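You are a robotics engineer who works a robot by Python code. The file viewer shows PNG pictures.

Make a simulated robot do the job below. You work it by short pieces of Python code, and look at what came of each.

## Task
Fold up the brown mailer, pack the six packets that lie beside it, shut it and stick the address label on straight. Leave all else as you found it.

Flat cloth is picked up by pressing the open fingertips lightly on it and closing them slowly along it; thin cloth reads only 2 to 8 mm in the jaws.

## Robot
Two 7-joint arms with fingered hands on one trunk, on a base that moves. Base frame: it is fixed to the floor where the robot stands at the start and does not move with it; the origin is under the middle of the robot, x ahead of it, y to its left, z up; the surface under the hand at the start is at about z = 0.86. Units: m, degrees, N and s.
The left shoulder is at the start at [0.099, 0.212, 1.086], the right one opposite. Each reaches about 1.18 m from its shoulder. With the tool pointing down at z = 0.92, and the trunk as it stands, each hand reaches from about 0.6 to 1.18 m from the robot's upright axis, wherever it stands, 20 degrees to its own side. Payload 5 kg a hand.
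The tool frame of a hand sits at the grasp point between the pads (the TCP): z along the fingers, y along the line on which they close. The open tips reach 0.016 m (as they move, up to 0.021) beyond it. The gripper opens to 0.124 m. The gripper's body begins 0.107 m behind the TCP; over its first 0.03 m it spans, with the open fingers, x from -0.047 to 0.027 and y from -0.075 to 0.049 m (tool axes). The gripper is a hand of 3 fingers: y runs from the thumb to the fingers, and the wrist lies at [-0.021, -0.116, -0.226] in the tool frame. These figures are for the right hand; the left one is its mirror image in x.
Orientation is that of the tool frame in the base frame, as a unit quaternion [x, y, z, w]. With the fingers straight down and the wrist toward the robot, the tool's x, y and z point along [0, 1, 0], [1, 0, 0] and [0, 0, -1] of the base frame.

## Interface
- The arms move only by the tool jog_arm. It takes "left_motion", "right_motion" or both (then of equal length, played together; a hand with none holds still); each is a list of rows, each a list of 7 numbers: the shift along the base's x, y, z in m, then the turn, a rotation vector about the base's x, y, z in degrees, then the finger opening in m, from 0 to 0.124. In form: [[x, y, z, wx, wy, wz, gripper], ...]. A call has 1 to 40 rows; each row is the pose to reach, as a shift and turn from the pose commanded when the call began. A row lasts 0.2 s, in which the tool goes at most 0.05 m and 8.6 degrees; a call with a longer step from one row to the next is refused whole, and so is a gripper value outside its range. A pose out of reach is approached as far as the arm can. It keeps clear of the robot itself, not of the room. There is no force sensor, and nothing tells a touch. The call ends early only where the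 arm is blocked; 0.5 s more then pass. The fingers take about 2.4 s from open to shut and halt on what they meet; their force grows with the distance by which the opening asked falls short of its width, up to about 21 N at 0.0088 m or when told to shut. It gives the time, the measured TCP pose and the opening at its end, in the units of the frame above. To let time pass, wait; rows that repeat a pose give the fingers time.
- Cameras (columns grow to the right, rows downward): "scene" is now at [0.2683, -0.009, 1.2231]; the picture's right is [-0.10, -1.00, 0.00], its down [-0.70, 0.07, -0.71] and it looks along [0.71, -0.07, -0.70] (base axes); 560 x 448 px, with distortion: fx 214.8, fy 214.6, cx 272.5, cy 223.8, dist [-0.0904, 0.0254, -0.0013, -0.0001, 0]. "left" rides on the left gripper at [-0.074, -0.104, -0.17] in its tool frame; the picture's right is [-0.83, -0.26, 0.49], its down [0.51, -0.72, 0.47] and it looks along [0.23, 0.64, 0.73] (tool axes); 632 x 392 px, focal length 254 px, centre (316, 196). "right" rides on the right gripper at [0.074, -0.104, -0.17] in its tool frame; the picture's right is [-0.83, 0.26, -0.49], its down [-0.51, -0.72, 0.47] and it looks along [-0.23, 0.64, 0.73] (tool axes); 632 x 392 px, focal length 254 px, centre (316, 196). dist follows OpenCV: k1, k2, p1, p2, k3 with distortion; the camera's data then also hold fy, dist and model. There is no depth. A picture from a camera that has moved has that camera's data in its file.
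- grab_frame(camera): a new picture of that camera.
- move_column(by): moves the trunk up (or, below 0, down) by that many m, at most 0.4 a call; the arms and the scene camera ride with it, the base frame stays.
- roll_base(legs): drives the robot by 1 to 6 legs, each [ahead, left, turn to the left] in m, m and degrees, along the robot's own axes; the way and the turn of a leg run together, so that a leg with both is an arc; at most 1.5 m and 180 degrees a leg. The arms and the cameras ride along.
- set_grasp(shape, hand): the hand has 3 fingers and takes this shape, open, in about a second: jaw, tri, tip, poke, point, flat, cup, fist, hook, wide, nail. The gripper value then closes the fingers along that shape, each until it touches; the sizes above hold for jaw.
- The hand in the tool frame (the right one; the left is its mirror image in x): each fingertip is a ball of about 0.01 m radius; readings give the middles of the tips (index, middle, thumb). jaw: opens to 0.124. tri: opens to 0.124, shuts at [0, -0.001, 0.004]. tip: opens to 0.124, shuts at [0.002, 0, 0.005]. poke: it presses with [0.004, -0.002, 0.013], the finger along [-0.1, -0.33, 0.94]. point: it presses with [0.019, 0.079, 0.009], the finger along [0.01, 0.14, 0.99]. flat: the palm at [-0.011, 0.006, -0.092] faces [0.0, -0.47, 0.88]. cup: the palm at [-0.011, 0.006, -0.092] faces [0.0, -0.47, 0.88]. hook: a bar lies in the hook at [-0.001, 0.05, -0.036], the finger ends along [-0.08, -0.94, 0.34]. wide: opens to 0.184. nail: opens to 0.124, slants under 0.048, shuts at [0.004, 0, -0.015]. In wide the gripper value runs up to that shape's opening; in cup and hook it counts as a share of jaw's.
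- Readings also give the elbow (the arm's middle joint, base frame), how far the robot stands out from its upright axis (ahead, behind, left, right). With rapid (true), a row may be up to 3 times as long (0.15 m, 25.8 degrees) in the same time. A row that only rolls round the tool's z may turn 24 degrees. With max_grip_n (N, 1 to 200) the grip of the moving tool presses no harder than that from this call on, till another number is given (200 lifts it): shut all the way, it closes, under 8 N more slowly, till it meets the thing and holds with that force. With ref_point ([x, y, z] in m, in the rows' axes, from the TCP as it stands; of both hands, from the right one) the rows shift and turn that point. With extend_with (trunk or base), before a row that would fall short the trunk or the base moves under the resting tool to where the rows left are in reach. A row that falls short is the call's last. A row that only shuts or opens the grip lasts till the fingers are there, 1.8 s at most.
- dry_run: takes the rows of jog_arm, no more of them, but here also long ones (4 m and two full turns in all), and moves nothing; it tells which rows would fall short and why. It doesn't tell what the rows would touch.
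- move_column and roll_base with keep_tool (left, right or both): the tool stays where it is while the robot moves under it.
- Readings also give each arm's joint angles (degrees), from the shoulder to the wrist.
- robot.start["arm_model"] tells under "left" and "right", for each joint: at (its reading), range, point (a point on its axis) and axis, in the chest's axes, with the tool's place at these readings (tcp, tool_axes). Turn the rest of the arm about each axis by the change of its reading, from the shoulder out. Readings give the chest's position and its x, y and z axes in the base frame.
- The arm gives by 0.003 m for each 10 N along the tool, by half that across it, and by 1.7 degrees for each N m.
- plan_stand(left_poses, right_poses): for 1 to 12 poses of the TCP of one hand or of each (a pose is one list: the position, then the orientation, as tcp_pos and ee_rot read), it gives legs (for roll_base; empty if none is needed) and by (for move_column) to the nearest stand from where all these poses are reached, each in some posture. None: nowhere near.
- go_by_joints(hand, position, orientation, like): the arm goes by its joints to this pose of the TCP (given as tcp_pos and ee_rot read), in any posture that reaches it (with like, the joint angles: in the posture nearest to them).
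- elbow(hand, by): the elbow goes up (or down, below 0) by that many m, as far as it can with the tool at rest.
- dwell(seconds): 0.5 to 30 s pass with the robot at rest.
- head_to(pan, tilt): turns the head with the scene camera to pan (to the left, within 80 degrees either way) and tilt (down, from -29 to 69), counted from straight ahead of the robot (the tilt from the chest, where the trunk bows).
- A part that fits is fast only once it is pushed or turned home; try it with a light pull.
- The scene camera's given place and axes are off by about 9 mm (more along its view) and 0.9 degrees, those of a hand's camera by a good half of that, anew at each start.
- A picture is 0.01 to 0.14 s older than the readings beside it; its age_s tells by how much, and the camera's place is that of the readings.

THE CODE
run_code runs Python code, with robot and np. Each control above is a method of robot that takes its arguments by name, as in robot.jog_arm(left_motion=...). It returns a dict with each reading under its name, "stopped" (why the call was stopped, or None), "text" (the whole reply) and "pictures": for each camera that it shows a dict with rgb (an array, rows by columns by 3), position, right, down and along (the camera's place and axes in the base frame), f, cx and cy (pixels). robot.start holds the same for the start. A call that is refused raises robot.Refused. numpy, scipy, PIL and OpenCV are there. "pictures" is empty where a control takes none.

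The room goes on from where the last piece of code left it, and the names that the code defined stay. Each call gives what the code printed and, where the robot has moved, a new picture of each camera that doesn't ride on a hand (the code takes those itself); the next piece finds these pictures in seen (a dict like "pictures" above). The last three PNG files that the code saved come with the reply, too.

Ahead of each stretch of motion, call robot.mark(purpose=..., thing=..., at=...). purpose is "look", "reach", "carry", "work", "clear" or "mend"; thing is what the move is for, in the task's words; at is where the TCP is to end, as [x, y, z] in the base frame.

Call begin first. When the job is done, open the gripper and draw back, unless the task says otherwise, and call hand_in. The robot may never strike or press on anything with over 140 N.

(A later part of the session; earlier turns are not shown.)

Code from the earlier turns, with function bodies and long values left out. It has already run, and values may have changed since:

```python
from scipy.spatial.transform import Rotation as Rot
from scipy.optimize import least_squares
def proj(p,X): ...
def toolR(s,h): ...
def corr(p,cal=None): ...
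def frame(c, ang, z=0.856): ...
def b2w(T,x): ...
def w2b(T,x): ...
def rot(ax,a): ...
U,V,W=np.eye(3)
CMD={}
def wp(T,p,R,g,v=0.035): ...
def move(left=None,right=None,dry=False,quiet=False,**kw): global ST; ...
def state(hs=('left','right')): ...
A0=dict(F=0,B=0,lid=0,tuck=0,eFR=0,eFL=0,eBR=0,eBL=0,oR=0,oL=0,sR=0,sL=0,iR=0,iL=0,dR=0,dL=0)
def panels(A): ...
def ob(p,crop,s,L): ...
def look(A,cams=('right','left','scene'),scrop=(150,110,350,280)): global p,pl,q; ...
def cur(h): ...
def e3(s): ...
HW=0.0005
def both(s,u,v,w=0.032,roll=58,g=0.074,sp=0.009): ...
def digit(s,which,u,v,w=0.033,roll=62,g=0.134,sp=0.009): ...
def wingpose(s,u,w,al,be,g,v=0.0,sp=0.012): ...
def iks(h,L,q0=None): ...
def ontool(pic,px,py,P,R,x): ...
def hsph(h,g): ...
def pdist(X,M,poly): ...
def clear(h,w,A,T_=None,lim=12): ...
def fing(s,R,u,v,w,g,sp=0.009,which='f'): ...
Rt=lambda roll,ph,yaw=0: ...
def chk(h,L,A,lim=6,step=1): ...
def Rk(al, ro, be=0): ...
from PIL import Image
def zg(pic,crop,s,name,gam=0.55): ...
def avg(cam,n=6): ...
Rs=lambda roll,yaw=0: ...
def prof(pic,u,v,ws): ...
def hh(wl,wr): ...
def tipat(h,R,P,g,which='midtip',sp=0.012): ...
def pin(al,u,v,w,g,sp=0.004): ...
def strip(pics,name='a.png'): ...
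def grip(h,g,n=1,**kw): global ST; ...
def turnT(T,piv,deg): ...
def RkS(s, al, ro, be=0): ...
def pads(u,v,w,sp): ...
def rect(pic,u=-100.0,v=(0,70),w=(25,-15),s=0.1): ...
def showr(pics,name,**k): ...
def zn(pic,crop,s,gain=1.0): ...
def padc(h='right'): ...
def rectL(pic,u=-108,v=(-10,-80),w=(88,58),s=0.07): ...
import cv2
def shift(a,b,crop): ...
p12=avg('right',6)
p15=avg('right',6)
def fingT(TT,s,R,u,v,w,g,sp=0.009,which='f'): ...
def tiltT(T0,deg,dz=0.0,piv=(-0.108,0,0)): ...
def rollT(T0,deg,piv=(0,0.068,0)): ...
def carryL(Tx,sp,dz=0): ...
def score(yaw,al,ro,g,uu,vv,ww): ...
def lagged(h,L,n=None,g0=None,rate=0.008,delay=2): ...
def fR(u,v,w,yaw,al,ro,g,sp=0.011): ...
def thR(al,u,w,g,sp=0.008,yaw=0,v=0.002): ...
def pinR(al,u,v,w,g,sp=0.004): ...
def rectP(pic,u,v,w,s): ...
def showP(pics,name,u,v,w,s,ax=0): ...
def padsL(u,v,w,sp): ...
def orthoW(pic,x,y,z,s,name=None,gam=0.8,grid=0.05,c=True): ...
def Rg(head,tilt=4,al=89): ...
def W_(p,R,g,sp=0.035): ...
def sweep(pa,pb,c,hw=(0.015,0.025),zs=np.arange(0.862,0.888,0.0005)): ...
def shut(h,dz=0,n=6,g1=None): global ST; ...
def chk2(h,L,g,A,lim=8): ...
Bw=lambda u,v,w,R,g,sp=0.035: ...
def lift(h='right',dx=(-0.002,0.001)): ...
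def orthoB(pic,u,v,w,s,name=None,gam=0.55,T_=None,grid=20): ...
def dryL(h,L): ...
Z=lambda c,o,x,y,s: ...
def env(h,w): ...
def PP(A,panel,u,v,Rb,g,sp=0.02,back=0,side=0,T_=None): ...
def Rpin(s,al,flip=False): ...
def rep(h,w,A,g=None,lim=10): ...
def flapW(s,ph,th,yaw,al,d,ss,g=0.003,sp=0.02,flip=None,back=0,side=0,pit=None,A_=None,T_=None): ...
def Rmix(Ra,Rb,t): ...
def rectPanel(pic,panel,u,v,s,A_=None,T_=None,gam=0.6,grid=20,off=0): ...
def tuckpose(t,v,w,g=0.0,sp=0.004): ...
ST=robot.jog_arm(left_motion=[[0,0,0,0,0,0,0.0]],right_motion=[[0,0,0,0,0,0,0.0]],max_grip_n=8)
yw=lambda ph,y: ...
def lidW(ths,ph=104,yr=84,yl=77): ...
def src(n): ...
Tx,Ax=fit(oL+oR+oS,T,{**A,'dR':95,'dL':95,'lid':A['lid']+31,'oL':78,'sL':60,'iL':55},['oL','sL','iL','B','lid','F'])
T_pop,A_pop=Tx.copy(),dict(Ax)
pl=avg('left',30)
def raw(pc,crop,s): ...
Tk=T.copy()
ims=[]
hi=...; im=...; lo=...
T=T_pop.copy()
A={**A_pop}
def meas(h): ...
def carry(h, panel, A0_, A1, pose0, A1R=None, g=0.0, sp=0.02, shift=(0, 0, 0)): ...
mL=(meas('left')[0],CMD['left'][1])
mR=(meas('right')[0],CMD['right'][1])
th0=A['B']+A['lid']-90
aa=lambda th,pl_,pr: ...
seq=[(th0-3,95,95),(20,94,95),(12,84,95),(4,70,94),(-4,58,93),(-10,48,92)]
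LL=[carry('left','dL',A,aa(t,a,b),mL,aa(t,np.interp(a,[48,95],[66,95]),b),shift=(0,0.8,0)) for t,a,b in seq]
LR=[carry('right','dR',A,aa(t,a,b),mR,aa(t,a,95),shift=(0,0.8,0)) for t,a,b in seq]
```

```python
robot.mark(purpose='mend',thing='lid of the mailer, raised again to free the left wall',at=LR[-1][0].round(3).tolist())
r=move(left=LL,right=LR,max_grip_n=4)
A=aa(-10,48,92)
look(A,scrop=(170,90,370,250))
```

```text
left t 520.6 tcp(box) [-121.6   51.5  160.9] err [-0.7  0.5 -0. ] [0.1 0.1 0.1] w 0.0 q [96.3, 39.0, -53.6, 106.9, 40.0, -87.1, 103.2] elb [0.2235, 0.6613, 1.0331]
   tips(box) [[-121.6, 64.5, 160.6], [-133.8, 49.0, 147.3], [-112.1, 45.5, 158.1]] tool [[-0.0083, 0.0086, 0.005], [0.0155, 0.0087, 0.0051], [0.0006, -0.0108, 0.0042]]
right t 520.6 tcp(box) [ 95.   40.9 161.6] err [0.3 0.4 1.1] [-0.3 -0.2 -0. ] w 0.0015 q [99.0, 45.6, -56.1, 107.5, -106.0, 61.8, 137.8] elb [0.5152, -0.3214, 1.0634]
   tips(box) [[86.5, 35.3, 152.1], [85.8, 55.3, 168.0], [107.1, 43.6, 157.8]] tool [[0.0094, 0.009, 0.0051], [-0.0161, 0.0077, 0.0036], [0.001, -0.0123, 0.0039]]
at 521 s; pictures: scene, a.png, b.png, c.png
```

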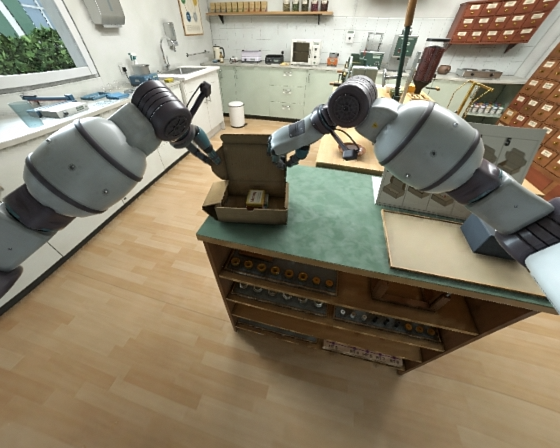

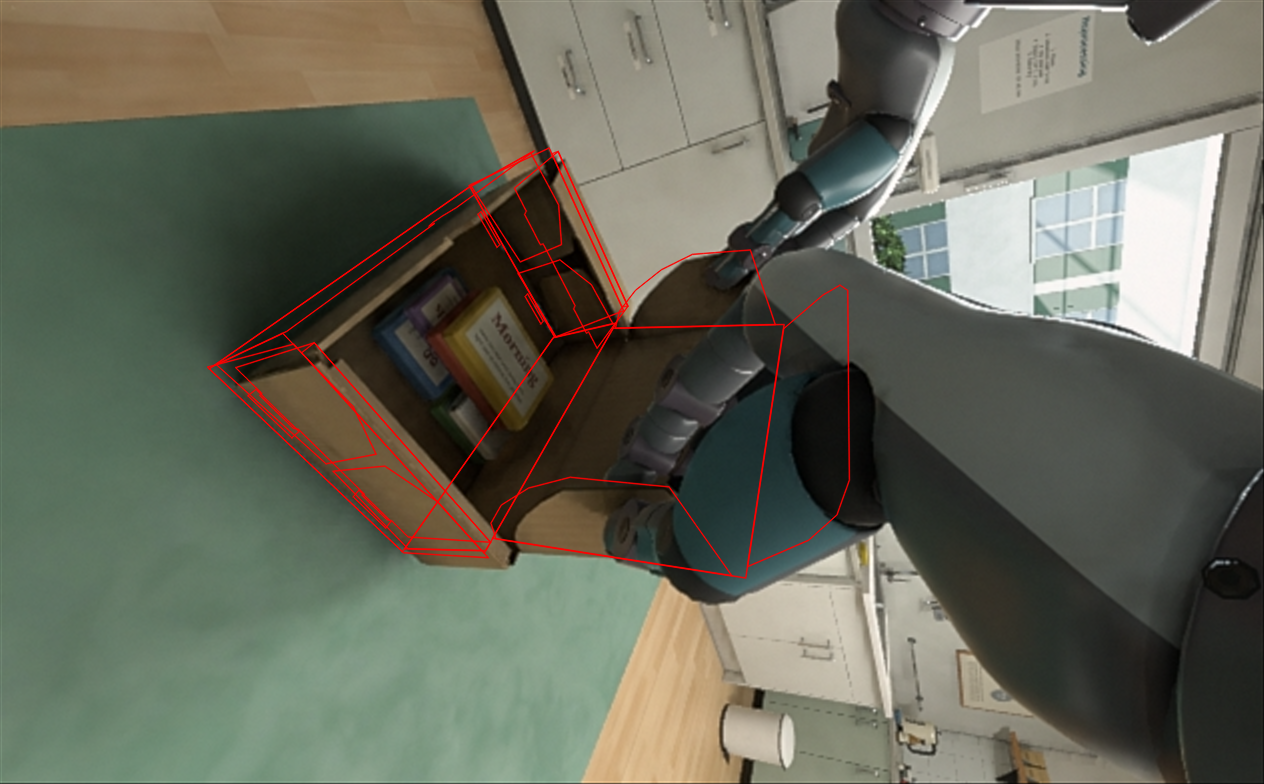

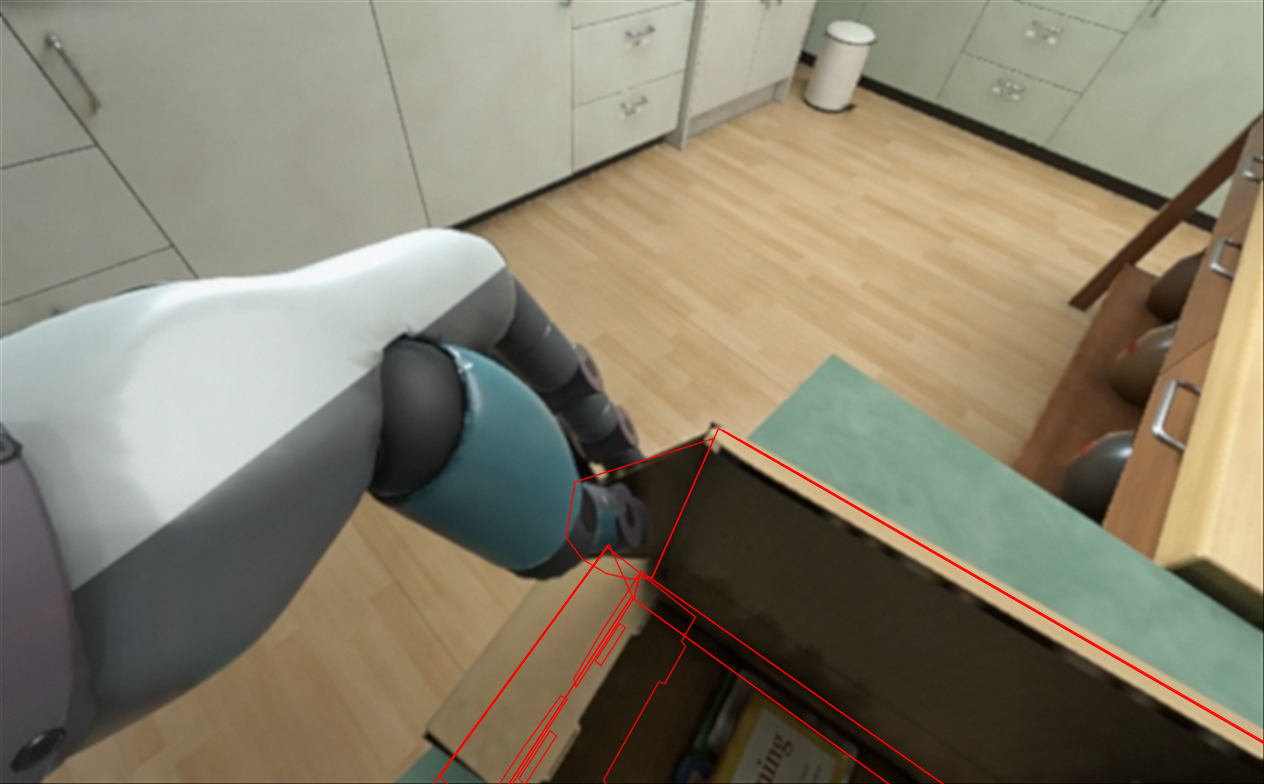

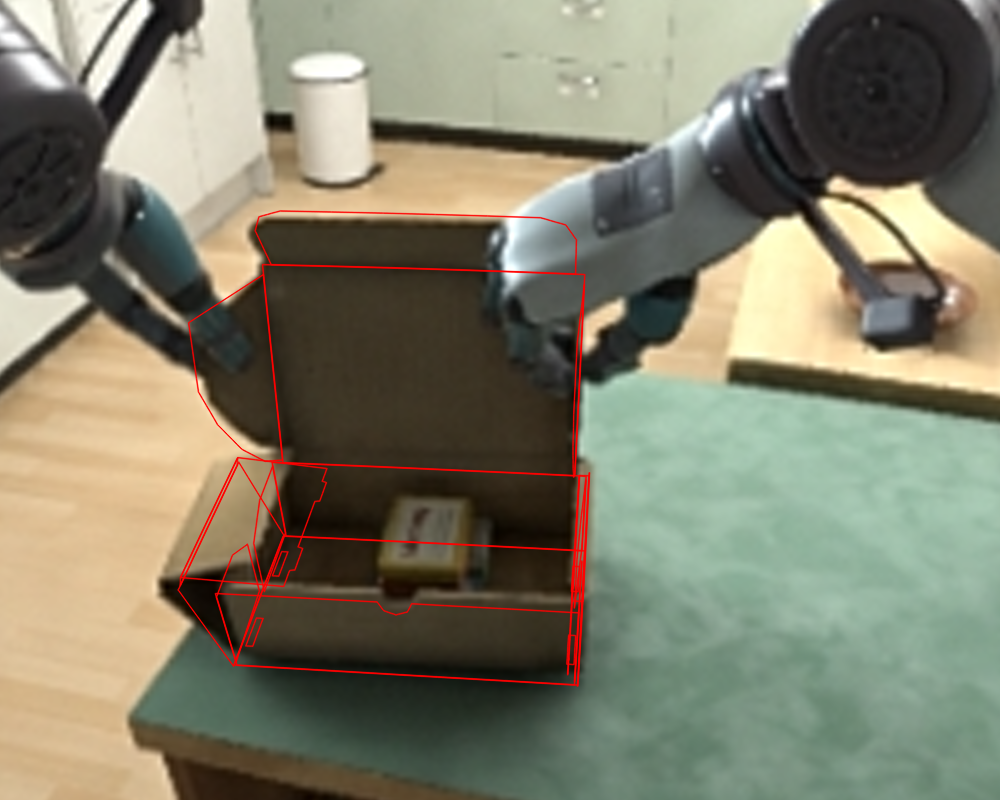

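```python
pl=avg('left',8);q=avg('scene',8);p=avg('right',8)
zg(p,(100,60,340,300),4,'a.png',0.55);zg(q,(195,125,305,235),9,'b.png',0.5);zg(pl,(190,200,450,392),4,'c.png',0.5)
```

```text
at 521 s; pictures: a.png, b.png, c.png
```

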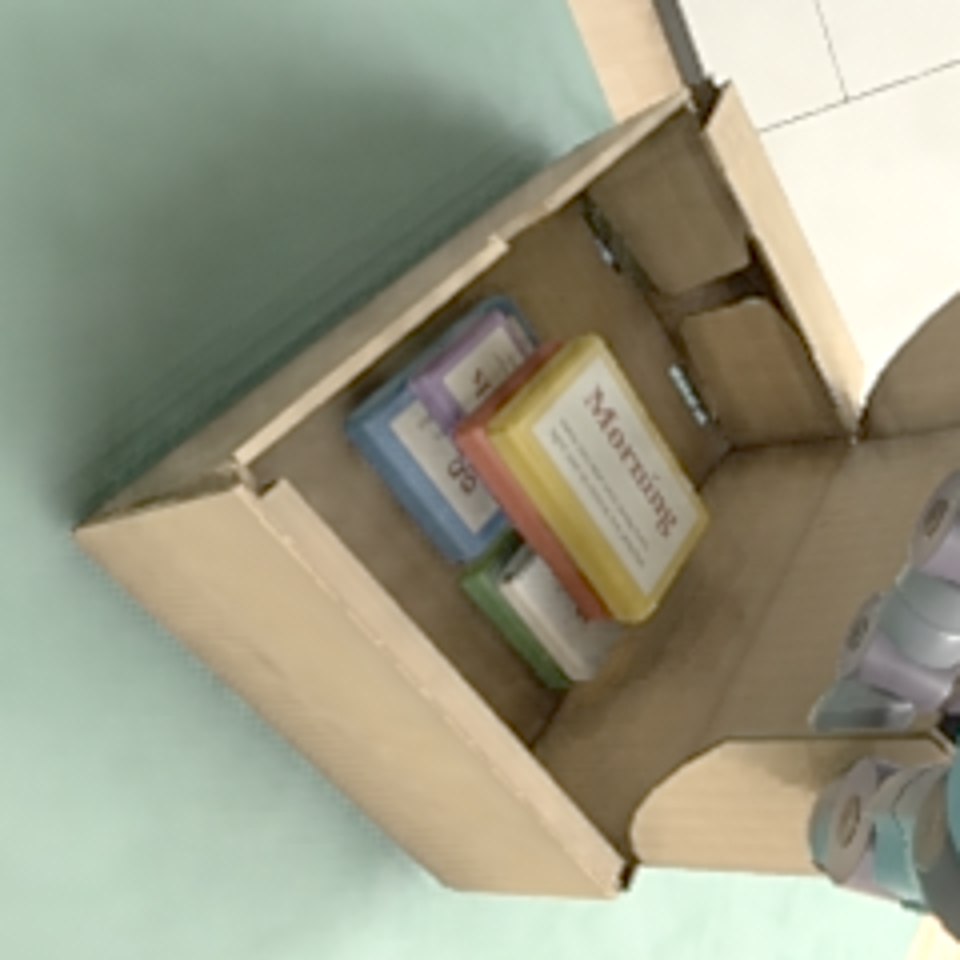

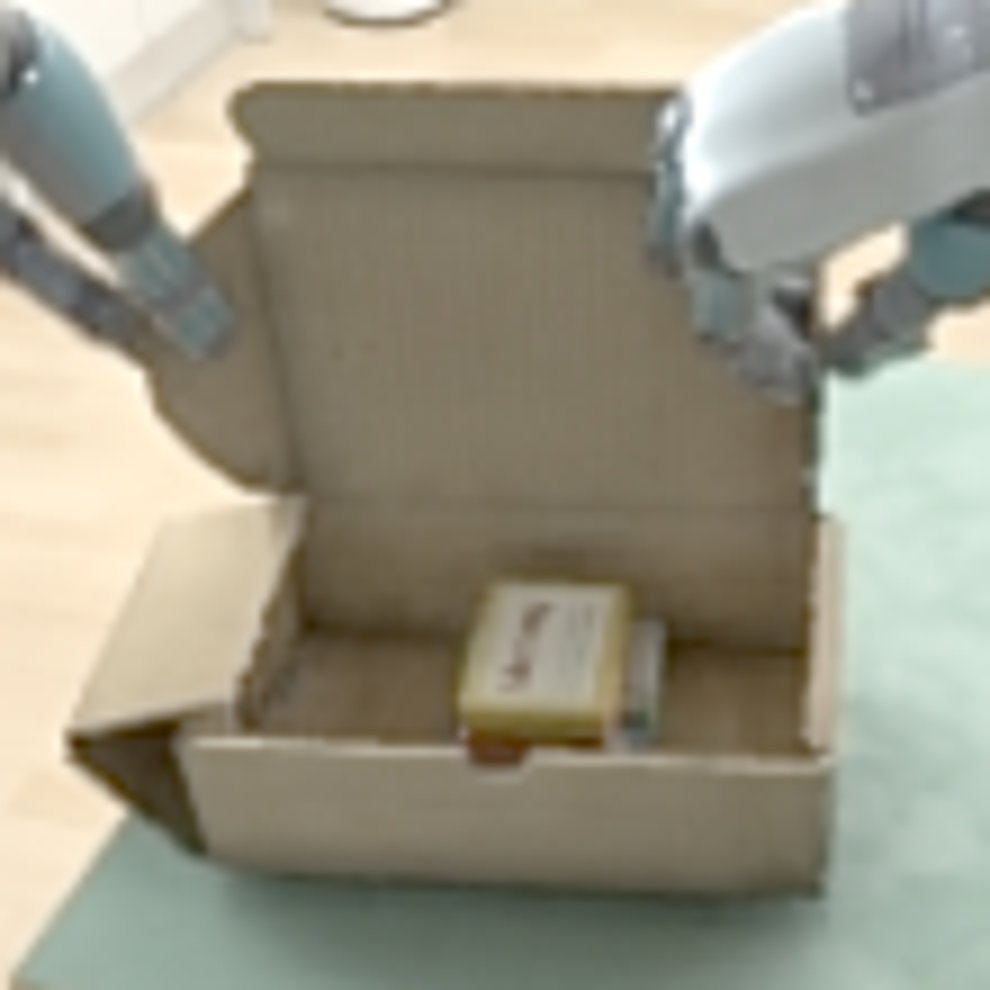

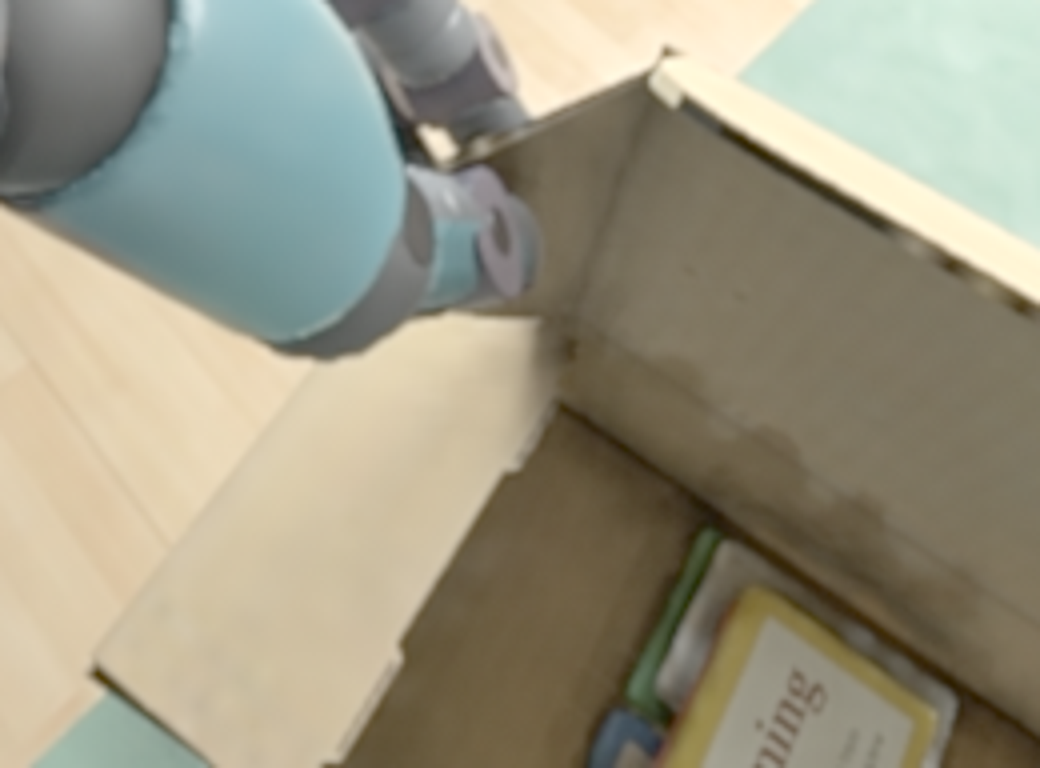

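```python
def fit6(obs,T0,A,free,wt=0.05):
    x0=np.r_[np.zeros(6),[{**A0,**A}[k] for k in free]]
    def mk(x):
        D=np.eye(4);D[:3,:3]=Rot.from_rotvec(x[3:6],degrees=True).as_matrix();D[:3,3]=x[:3]/1000;return T0@D,{**A,**dict(zip(free,x[6:]))}
    def f(x):
        Tn,An=mk(x);pn=panels(An);e=[]
        for p_,px,py,n,u,v in obs:
            M=pn[n][0];e+=list(proj(corr(p_),b2w(Tn,M[:3,:3]@[u/1000,v/1000,HW]+M[:3,3]))-[px,py])
        return np.r_[e,x[:6]*wt,(x-x0)[6:]*0.002]
    r=least_squares(f,x0,loss='soft_l1');Tn,An=mk(r.x)
    print('d',r.x[:6].round(1),{k:round(float(An[k]),1) for k in free},'res',f(r.x)[:2*len(obs)].round(1).tolist());return Tn,An
oR=ob(p,(100,60),4,[(75,530,'base',108,-67),(445,886,'base',108,67),(238,460,'F',106,-131),(688,90,'F',-106,-131),(617,896,'oR',173,68),(855,440,'lid',-98,131),(632,865,'lid',98,131),(722,742,'dR',151,190),(725,447,'base',-104,65),(727,82,'iL',-179.5,-64),(705,127,'iL',-241,-62)])
oS=ob(q,(195,125),9,[(205,855,'base',-108,-67),(825,897,'base',108,-67),(65,745,'sL',-176,-66),(165,520,'sL',-176,66),(305,497,'iL',-241,62),(182,740,'F',-106,-131),(830,765,'F',106,-131),(255,163,'lid',-97,260),(265,83,'tuck',-73,316),(150,385,'dL',-151,190)])
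oL=ob(pl,(190,200),4,[(668,48,'lid',-97,260),(95,668,'iL',-179.5,-64),(398,648,'iL',-241,-24),(508,472,'iL',-241,24),(572,352,'iL',-241,62)])
T6,A6=fit6(oR+oS+oL,T,{**A,'oL':55,'sL':50,'iL':60},['oL','sL','iL','B','lid','F','dL','dR','tuck'])
```

```text
d [-0.5  9.9  5.1  0.4 -0.4  0.3] {'oL': 48.0, 'sL': 77.2, 'iL': 39.3, 'B': 87.5, 'lid': -0.2, 'F': 85.8, 'dL': 53.6, 'dR': 88.6, 'tuck': 48.9} res [-1.3, 0.2, -0.5, -1.0, -1.0, 0.8, 0.7, -1.0, -0.0, -0.6, -1.3, 0.1, 0.6, -0.3, 3.5, 0.5, -0.9, 0.2, -0.7, -0.9, -1.6, 0.2, -0.6, 0.0, -1.0, -1.4, -1.4, -0.8, -0.6, -0.4, 0.1, -1.4, -1.7, -1.8, -1.5, -1.5, -1.7, -1.3, -0.1, -0.0, -0.4, 1.2, 0.1, 1.5, 0.7, -2.2, -0.7, 1.3, 0.3, -1.0, 3.1, -1.8]
at 521 s; pictures: none, as the robot has not moved
```

```python
def carry(h,panel,A0_,A1,pose0,A1R=None,g=0.0,sp=0.02,shift=(0,0,0),T0=None,T1=None):
    T0=T if T0 is None else T0;T1=T if T1 is None else T1
    M0=T0@panels(A0_)[panel][0];M1=T1@panels(A1)[panel][0];MR=T1@panels(A1R or A1)[panel][0]
    c=pose0[0]+pose0[1]@[0,0,0.0045];cb=M0[:3,:3].T@(c-M0[:3,3])+np.array(shift)/1000
    R=MR[:3,:3]@M0[:3,:3].T@pose0[1];return (M1[:3,:3]@cb+M1[:3,3]-R@[0,0,0.0045],R,g,sp)
hd=lambda T_:np.degrees(np.arctan2(T_[1,1],T_[0,1]))
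T=frame(T6[:2,3],hd(T6),0.8595);A={**A6,'lid':2.5,'B':88}
LL=[carry('left','dL',A6,{**A,'dL':50},(CMD['left'][0],CMD['left'][1]),T0=T6,sp=0.003)]
LR=[carry('right','dR',A6,A,(CMD['right'][0],CMD['right'][1]),T0=T6,sp=0.003)]
print(T[:2,3],hd(T),((LL[0][0]-CMD['left'][0])@T[:3,:3]*1000).round(1),((LR[0][0]-CMD['right'][0])@T[:3,:3]*1000).round(1))
robot.mark(purpose='mend',thing='mailer, set down level again',at=LR[-1][0].round(3).tolist())
r=move(left=LL,right=LR)
look(A,scrop=(170,90,370,250))
```

```text
[0.70487966 0.29887687] 8.256990120943742 [-0.8 -3.2 -6.1] [ 1.1 -4.4 -8.3]
left t 521.9 tcp(box) [-121.7   37.3  156.3] err [-0.7 -1.3  1.5] [0.  0.2 0.2] w 0.0 q [94.4, 40.8, -53.1, 108.5, 39.3, -82.5, 100.9] elb [0.21, 0.6704, 1.0279]
   tips(box) [[-120.9, 50.2, 156.6], [-134.2, 36.2, 142.7], [-112.2, 31.6, 153.1]] tool [[-0.0083, 0.0086, 0.005], [0.0155, 0.0087, 0.0051], [-0.0001, -0.0105, 0.0047]]
right t 521.9 tcp(box) [ 97.5  24.9 153.5] err [ 1.  -0.8  1.2] [-0.3 -0.5 -0.1] w 0.0 q [97.4, 46.7, -56.1, 109.9, -109.2, 59.7, 138.4] elb [0.5067, -0.3304, 1.0561]
   tips(box) [[88.9, 19.7, 143.7], [87.3, 38.6, 160.2], [109.5, 27.7, 149.8]] tool [[0.0094, 0.009, 0.0051], [-0.0156, 0.0088, 0.0037], [0.001, -0.0123, 0.0039]]
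at 522 s; pictures: scene, a.png, b.png, c.png
```

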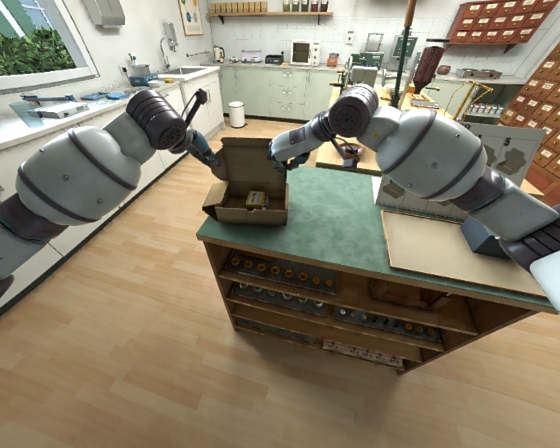

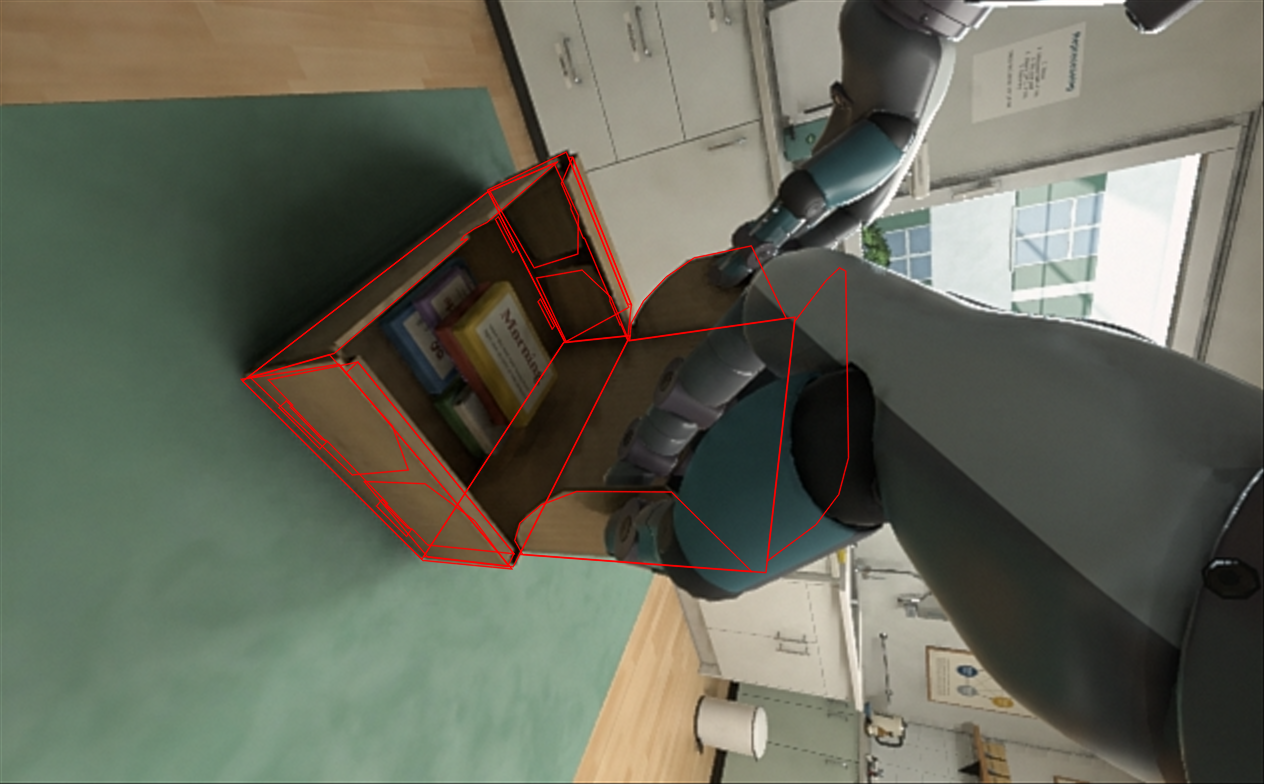

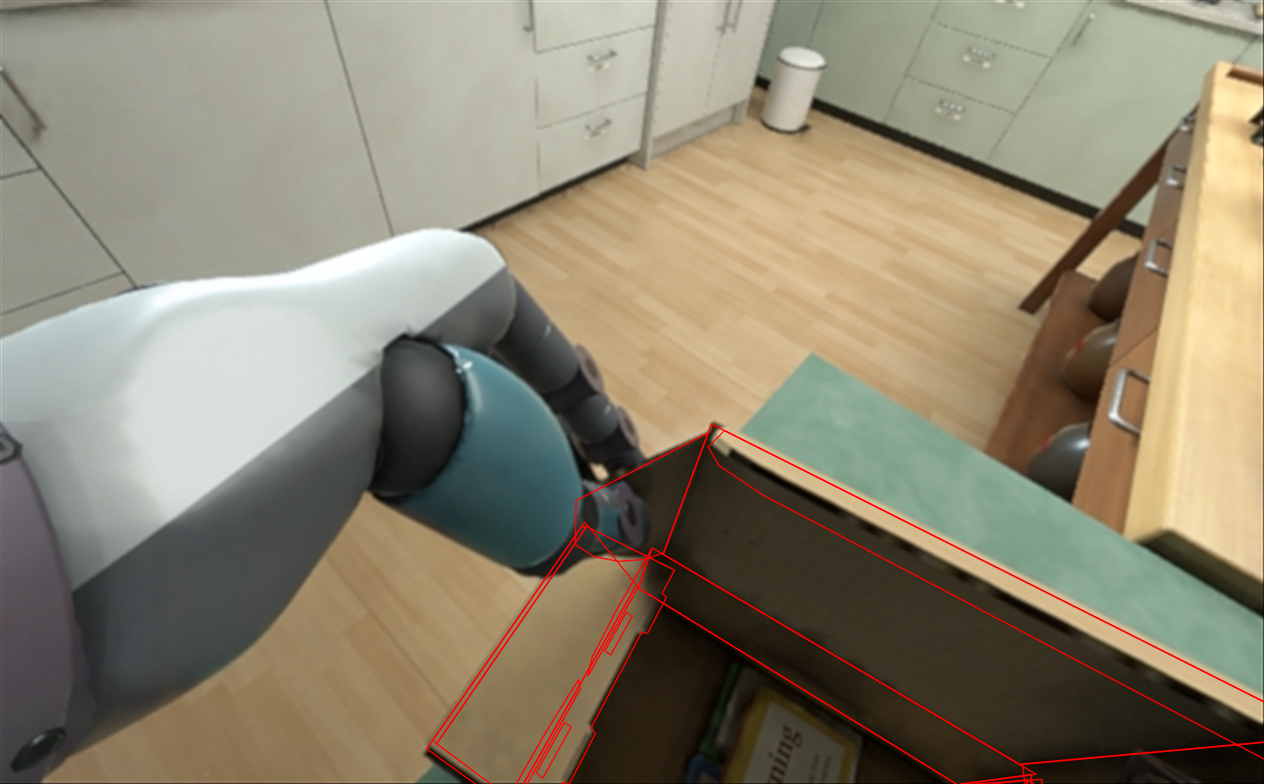

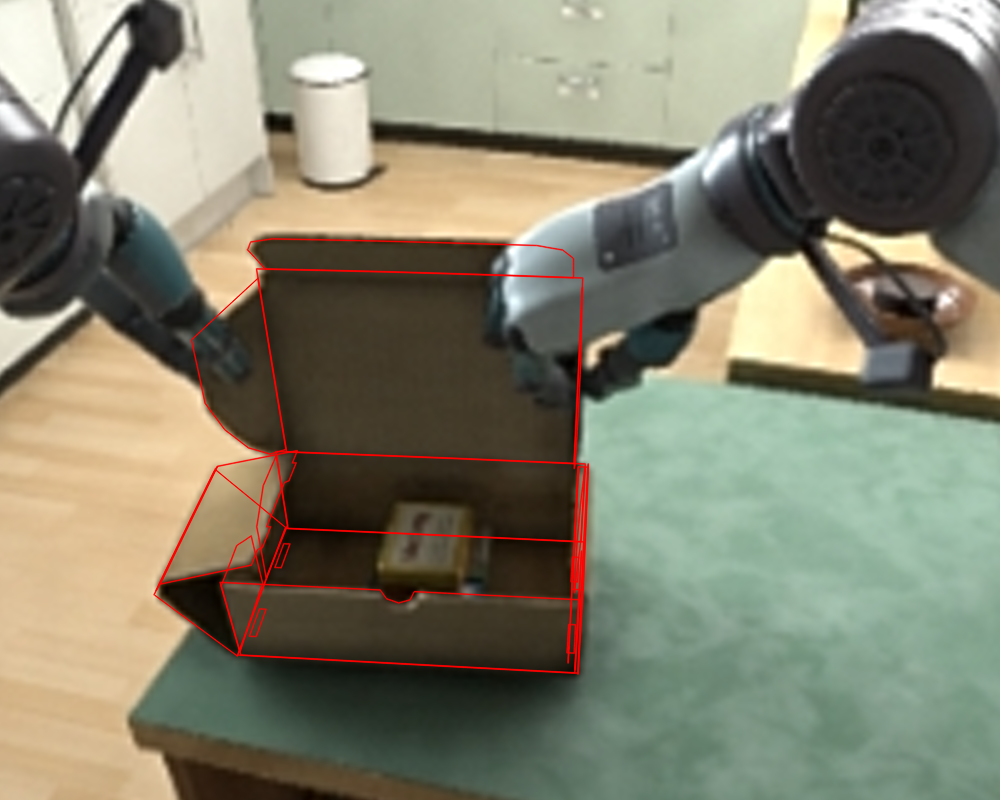

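```python
import inspect
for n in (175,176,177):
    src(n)
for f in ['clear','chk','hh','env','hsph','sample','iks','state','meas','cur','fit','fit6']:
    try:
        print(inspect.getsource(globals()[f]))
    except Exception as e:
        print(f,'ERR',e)
print(A)
look(A,scrop=(130,80,380,280))
```

```text
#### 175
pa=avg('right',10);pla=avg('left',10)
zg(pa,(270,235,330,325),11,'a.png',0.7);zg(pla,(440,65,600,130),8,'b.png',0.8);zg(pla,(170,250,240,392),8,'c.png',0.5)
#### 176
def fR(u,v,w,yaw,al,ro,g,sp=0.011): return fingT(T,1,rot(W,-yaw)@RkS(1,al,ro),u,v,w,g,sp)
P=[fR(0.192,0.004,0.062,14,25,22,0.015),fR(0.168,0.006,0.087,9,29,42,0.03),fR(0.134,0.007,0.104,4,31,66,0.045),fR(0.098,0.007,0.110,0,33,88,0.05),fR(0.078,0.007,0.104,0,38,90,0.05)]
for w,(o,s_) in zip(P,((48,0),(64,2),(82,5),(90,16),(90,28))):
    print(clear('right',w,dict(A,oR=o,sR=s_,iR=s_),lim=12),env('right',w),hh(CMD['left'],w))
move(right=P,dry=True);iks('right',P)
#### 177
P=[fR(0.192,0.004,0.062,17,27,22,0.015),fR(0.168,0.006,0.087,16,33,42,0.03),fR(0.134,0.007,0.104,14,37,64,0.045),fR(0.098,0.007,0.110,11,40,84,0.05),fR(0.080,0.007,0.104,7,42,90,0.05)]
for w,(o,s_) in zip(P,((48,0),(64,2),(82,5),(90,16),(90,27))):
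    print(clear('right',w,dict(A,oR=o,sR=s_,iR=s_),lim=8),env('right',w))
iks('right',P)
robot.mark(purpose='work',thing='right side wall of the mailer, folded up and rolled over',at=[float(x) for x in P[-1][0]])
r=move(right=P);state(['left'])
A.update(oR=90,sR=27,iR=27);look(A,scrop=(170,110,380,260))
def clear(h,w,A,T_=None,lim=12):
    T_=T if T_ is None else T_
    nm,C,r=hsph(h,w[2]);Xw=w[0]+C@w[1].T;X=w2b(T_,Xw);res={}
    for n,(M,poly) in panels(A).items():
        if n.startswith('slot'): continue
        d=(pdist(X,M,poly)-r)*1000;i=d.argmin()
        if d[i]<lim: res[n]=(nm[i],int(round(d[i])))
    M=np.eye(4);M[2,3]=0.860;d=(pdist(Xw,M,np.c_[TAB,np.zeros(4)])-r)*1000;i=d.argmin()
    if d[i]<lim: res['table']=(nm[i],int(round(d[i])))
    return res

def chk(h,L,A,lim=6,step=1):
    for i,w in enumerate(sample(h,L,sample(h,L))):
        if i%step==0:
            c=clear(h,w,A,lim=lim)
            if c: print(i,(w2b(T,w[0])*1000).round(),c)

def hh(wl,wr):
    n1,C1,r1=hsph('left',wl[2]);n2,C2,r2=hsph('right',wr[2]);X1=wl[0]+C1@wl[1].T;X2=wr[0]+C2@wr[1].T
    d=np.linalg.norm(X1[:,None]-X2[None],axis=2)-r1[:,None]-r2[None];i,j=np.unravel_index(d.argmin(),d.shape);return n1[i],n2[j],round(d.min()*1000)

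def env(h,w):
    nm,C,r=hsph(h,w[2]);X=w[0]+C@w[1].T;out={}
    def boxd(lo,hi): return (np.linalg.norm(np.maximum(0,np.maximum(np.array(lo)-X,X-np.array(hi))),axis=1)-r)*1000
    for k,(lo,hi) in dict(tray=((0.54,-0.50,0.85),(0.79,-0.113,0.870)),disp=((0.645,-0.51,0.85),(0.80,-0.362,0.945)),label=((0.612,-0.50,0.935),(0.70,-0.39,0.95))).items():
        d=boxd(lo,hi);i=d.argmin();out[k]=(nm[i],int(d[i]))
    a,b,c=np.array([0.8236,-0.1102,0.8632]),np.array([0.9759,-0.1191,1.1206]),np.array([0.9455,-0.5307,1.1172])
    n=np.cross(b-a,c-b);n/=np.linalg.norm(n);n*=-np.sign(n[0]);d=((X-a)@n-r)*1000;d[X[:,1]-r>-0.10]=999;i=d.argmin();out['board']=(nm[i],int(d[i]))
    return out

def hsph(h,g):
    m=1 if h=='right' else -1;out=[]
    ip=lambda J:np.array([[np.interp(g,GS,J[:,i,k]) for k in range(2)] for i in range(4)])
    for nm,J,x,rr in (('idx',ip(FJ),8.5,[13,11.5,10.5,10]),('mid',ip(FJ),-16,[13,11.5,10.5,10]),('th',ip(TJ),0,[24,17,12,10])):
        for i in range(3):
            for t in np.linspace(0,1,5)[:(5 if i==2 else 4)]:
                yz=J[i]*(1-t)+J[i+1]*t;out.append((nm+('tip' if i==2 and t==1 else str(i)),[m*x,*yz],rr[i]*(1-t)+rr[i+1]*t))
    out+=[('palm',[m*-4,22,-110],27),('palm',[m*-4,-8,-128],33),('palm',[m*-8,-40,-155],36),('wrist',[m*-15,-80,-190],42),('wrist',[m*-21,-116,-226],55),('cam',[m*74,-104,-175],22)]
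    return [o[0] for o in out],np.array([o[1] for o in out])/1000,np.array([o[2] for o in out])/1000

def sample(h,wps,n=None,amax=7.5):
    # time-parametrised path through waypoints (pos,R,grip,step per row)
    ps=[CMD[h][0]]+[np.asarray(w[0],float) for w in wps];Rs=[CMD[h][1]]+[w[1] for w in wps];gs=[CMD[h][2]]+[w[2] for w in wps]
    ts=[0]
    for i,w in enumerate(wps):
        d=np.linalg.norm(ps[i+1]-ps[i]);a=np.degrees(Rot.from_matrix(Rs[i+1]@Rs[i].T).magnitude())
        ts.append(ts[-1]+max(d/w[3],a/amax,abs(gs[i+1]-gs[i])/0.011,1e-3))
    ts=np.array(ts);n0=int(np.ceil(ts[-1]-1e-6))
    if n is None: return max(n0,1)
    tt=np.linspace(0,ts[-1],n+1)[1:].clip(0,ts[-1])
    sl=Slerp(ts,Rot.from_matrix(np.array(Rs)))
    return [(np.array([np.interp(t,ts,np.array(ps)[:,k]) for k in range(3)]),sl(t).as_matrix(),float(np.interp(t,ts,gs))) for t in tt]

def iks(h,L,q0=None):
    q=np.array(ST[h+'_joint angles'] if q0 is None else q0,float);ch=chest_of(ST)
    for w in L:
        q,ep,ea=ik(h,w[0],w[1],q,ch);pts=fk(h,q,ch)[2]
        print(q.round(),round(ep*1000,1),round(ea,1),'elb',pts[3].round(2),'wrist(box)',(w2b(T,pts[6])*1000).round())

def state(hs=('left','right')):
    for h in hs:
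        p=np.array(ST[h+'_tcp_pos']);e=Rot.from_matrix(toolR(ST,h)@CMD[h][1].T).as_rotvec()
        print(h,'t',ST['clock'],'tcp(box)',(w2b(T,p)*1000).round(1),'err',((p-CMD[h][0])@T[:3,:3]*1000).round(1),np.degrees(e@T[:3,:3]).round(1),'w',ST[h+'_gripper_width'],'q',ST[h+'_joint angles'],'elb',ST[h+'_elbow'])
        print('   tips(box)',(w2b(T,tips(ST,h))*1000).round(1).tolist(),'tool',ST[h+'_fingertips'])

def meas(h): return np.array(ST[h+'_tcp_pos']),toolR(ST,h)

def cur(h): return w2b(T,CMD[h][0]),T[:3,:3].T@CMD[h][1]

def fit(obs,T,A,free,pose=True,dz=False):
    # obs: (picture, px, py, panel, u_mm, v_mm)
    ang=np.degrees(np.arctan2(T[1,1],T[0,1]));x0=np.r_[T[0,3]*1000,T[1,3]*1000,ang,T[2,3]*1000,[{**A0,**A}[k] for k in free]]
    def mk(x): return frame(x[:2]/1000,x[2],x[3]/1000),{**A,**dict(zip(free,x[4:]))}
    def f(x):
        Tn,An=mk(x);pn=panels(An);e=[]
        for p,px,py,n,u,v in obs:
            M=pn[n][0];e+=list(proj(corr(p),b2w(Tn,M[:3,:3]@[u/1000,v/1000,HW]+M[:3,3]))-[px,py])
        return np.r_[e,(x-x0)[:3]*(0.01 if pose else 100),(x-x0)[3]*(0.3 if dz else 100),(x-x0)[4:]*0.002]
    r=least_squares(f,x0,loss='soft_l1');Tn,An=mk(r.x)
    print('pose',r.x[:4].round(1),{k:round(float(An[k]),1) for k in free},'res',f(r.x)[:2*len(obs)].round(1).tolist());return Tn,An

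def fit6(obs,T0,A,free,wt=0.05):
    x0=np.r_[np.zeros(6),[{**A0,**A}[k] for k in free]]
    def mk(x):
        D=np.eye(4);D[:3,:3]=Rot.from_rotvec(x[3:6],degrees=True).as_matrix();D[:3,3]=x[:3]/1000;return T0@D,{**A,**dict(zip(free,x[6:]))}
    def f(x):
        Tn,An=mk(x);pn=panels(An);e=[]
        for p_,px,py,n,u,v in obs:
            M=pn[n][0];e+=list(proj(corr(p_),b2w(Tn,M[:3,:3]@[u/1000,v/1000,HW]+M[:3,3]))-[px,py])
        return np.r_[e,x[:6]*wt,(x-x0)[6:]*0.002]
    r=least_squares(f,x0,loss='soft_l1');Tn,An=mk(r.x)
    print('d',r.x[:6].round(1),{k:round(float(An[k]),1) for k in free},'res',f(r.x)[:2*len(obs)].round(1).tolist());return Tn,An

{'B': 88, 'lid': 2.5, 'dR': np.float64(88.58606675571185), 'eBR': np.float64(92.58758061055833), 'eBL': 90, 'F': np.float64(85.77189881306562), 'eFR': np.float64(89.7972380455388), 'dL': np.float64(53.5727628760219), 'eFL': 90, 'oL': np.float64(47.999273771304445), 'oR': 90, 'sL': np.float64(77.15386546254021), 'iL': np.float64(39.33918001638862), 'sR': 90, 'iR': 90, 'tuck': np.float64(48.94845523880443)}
at 522 s; pictures: a.png, b.png, c.png
```

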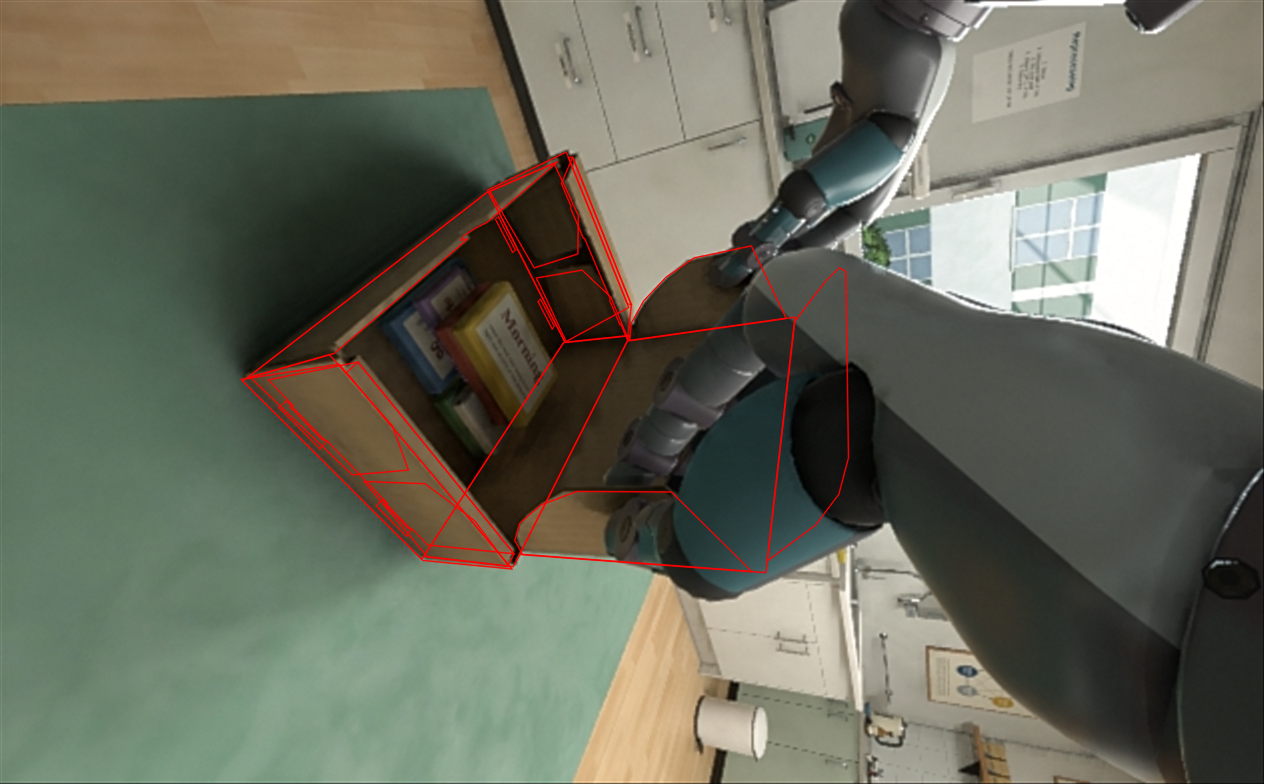

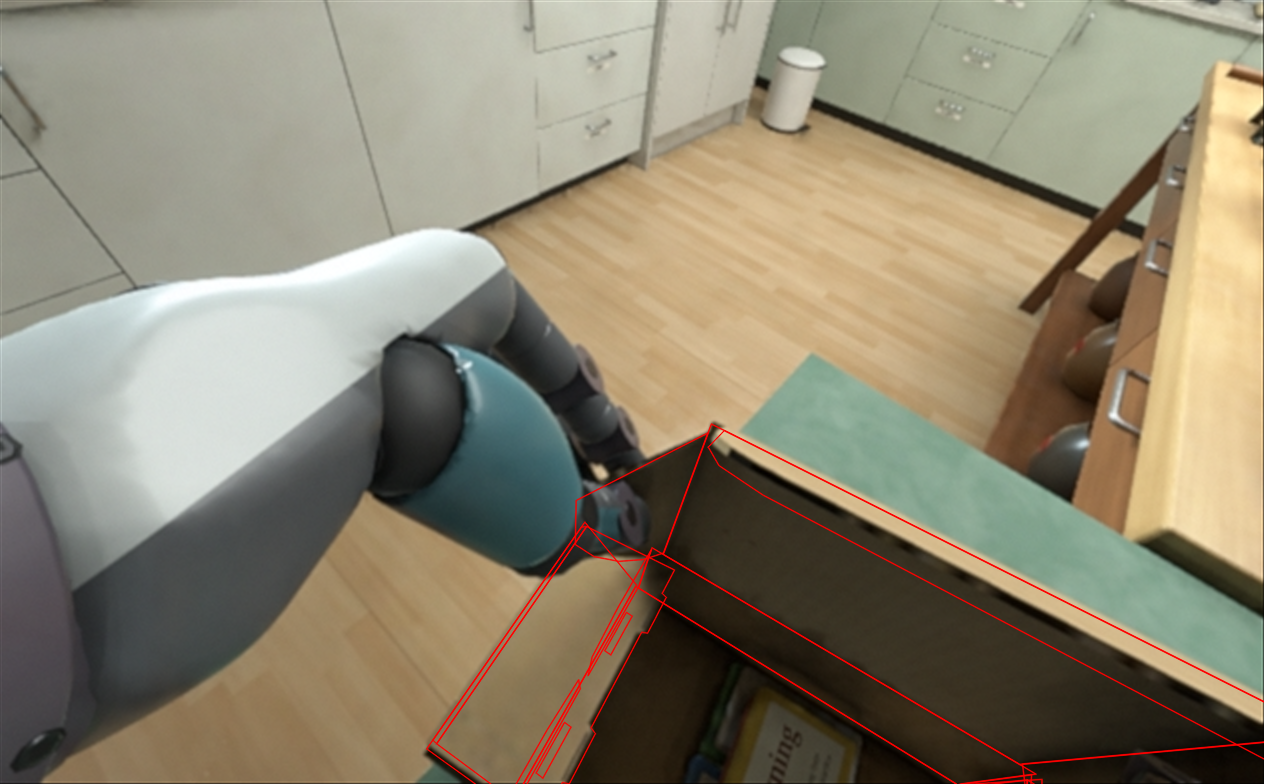

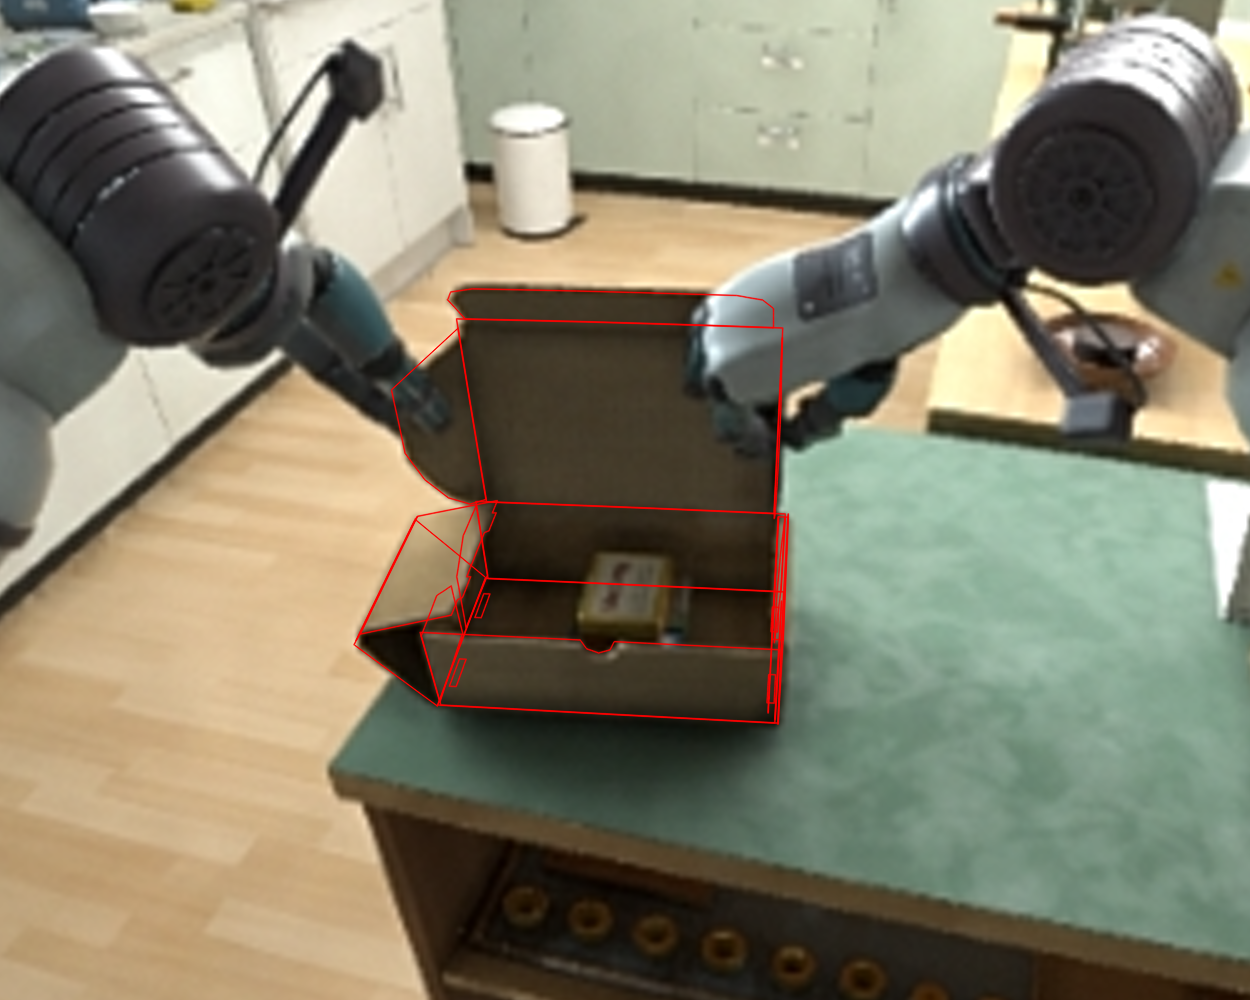

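```python
def thL(al,u,w,g,sp=0.008,yaw=0,v=0.002): return fingT(T,-1,rot(W,yaw)@RkS(-1,al,90),u,v,w,g,sp,'t')
def pinL(al,u,v,w,g,sp=0.004):
    R=RkS(-1,al,90);return wp(T,np.array([-u,v,w])-R@[0,0,0.003],R,g,sp)
state()
cl,Rl=cur('left');print(Rl.round(2),RkS(-1,48,90).round(2))
A1=dict(A,dL=47)
for w,o,tot in ((thL(46,0.156,0.030,0.062),48,116),(thL(50,0.138,0.040,0.055),66,116),(thL(60,0.126,0.045,0.048),82,116),(thL(72,0.1205,0.044,0.042),90,120),(thL(82,0.1205,0.036,0.034),90,140),(thL(83,0.120,0.030,0.026),90,155)):
    nm_,C_,r_=hsph('left',w[2]);X=w2b(T,w[0]+C_@w[1].T)*1000
    print(X[nm_.index('idxtip')].round(),X[nm_.index('midtip')].round(),X[nm_.index('thtip')].round(),'cam',X[-1].round(),clear('left',w,dict(A1,oL=o,sL=tot*0.6,iL=tot*0.4),lim=10),hh(w,CMD['right']))
    iks('left',[w])
```

```text
left t 521.9 tcp(box) [-121.7   37.3  156.3] err [-0.7 -1.3  1.5] [0.  0.2 0.2] w 0.0 q [94.4, 40.8, -53.1, 108.5, 39.3, -82.5, 100.9] elb [0.21, 0.6704, 1.0279]
   tips(box) [[-120.9, 50.2, 156.6], [-134.2, 36.2, 142.7], [-112.2, 31.6, 153.1]] tool [[-0.0083, 0.0086, 0.005], [0.0155, 0.0087, 0.0051], [-0.0001, -0.0105, 0.0047]]
right t 521.9 tcp(box) [ 97.5  24.9 153.5] err [ 1.  -0.8  1.2] [-0.3 -0.5 -0.1] w 0.0 q [97.4, 46.7, -56.1, 109.9, -109.2, 59.7, 138.4] elb [0.5067, -0.3304, 1.0561]
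   tips(box) [[88.9, 19.7, 143.7], [87.3, 38.6, 160.2], [109.5, 27.7, 149.8]] tool [[0.0094, 0.009, 0.0051], [-0.0156, 0.0088, 0.0037], [0.001, -0.0123, 0.0039]]
[[-0.56 -0.7   0.45]
 [-0.59  0.71  0.37]
 [-0.58 -0.06 -0.81]] [[-0.    0.74  0.67]
 [ 1.    0.    0.  ]
 [-0.    0.67 -0.74]]
[-96.  -7.  86.] [-96.  18.  86.] [-156.    2.   30.] cam [-325.  -72.  115.] {'oL': ('thtip', 5), 'sL': ('th2', 7), 'iL': ('midtip', 5), 'dL': ('mid0', -1)} ('idx2', 'idx1', 156)
[108.  40. -90.  62. -12.  76.  80.] 0.0 0.0 elb [0.24 0.67 1.09] wrist(box) [-315.   23.  135.]
[-80.  -7.  87.] [-80.  18.  87.] [-138.    2.   40.] cam [-304.  -72.  135.] {'oL': ('thtip', 0), 'sL': ('th2', 7), 'dL': ('mid0', -2)} ('idx1', 'idx1', 139)
[111.  40. -93.  65. -13.  72.  82.] 0.0 0.0 elb [0.24 0.67 1.11] wrist(box) [-292.   23.  153.]
[-67.  -7.  78.] [-67.  18.  78.] [-126.    2.   45.] cam [-276.  -72.  165.] {'eBL': ('thtip', 9), 'oL': ('thtip', 0), 'sL': ('th2', 9), 'dL': ('palm', -5)} ('idx1', 'idx1', 120)
[ 81.  18. -17.  69.  96. -99. -68.] 0.0 0.0 elb [0.27 0.53 0.91] wrist(box) [-261.   23.  182.]
[-62.  -7.  62.] [-62.  18.  62.] [-120.    2.   45.] cam [-245.  -72.  192.] {'eFL': ('thtip', 6), 'eBL': ('thtip', 4), 'oL': ('thtip', 1), 'iL': ('midtip', 4), 'dL': ('palm', -10)} ('idx1', 'idx1', 110)
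[ 84.  22. -27.  73.  92. -97. -64.] 0.0 0.0 elb [0.28 0.55 0.93] wrist(box) [-227.   23.  205.]
[-67.  -7.  42.] [-67.  18.  42.] [-120.    2.   37.] cam [-221.  -72.  203.] {'eFL': ('thtip', 5), 'eBL': ('thtip', 3), 'oL': ('thtip', 1), 'iL': ('midtip', 0), 'dL': ('palm', -7)} ('idx0', 'idx1', 110)
[ 87.  24. -35.  75.  89. -96. -62.] 0.0 0.0 elb [0.28 0.57 0.96] wrist(box) [-201.   23.  212.]
[-75.  -6.  35.] [-75.  18.  35.] [-119.    2.   31.] cam [-222.  -72.  198.] {'eFL': ('thtip', 5), 'eBL': ('thtip', 3), 'oL': ('thtip', 0), 'iL': ('midtip', 0), 'dL': ('palm', -7)} ('idx0', 'idx1', 114)
[ 87.  24. -36.  75.  89. -96. -63.] 0.0 0.0 elb [0.28 0.57 0.96] wrist(box) [-202.   23.  207.]
at 522 s; pictures: none, as the robot has not moved
```

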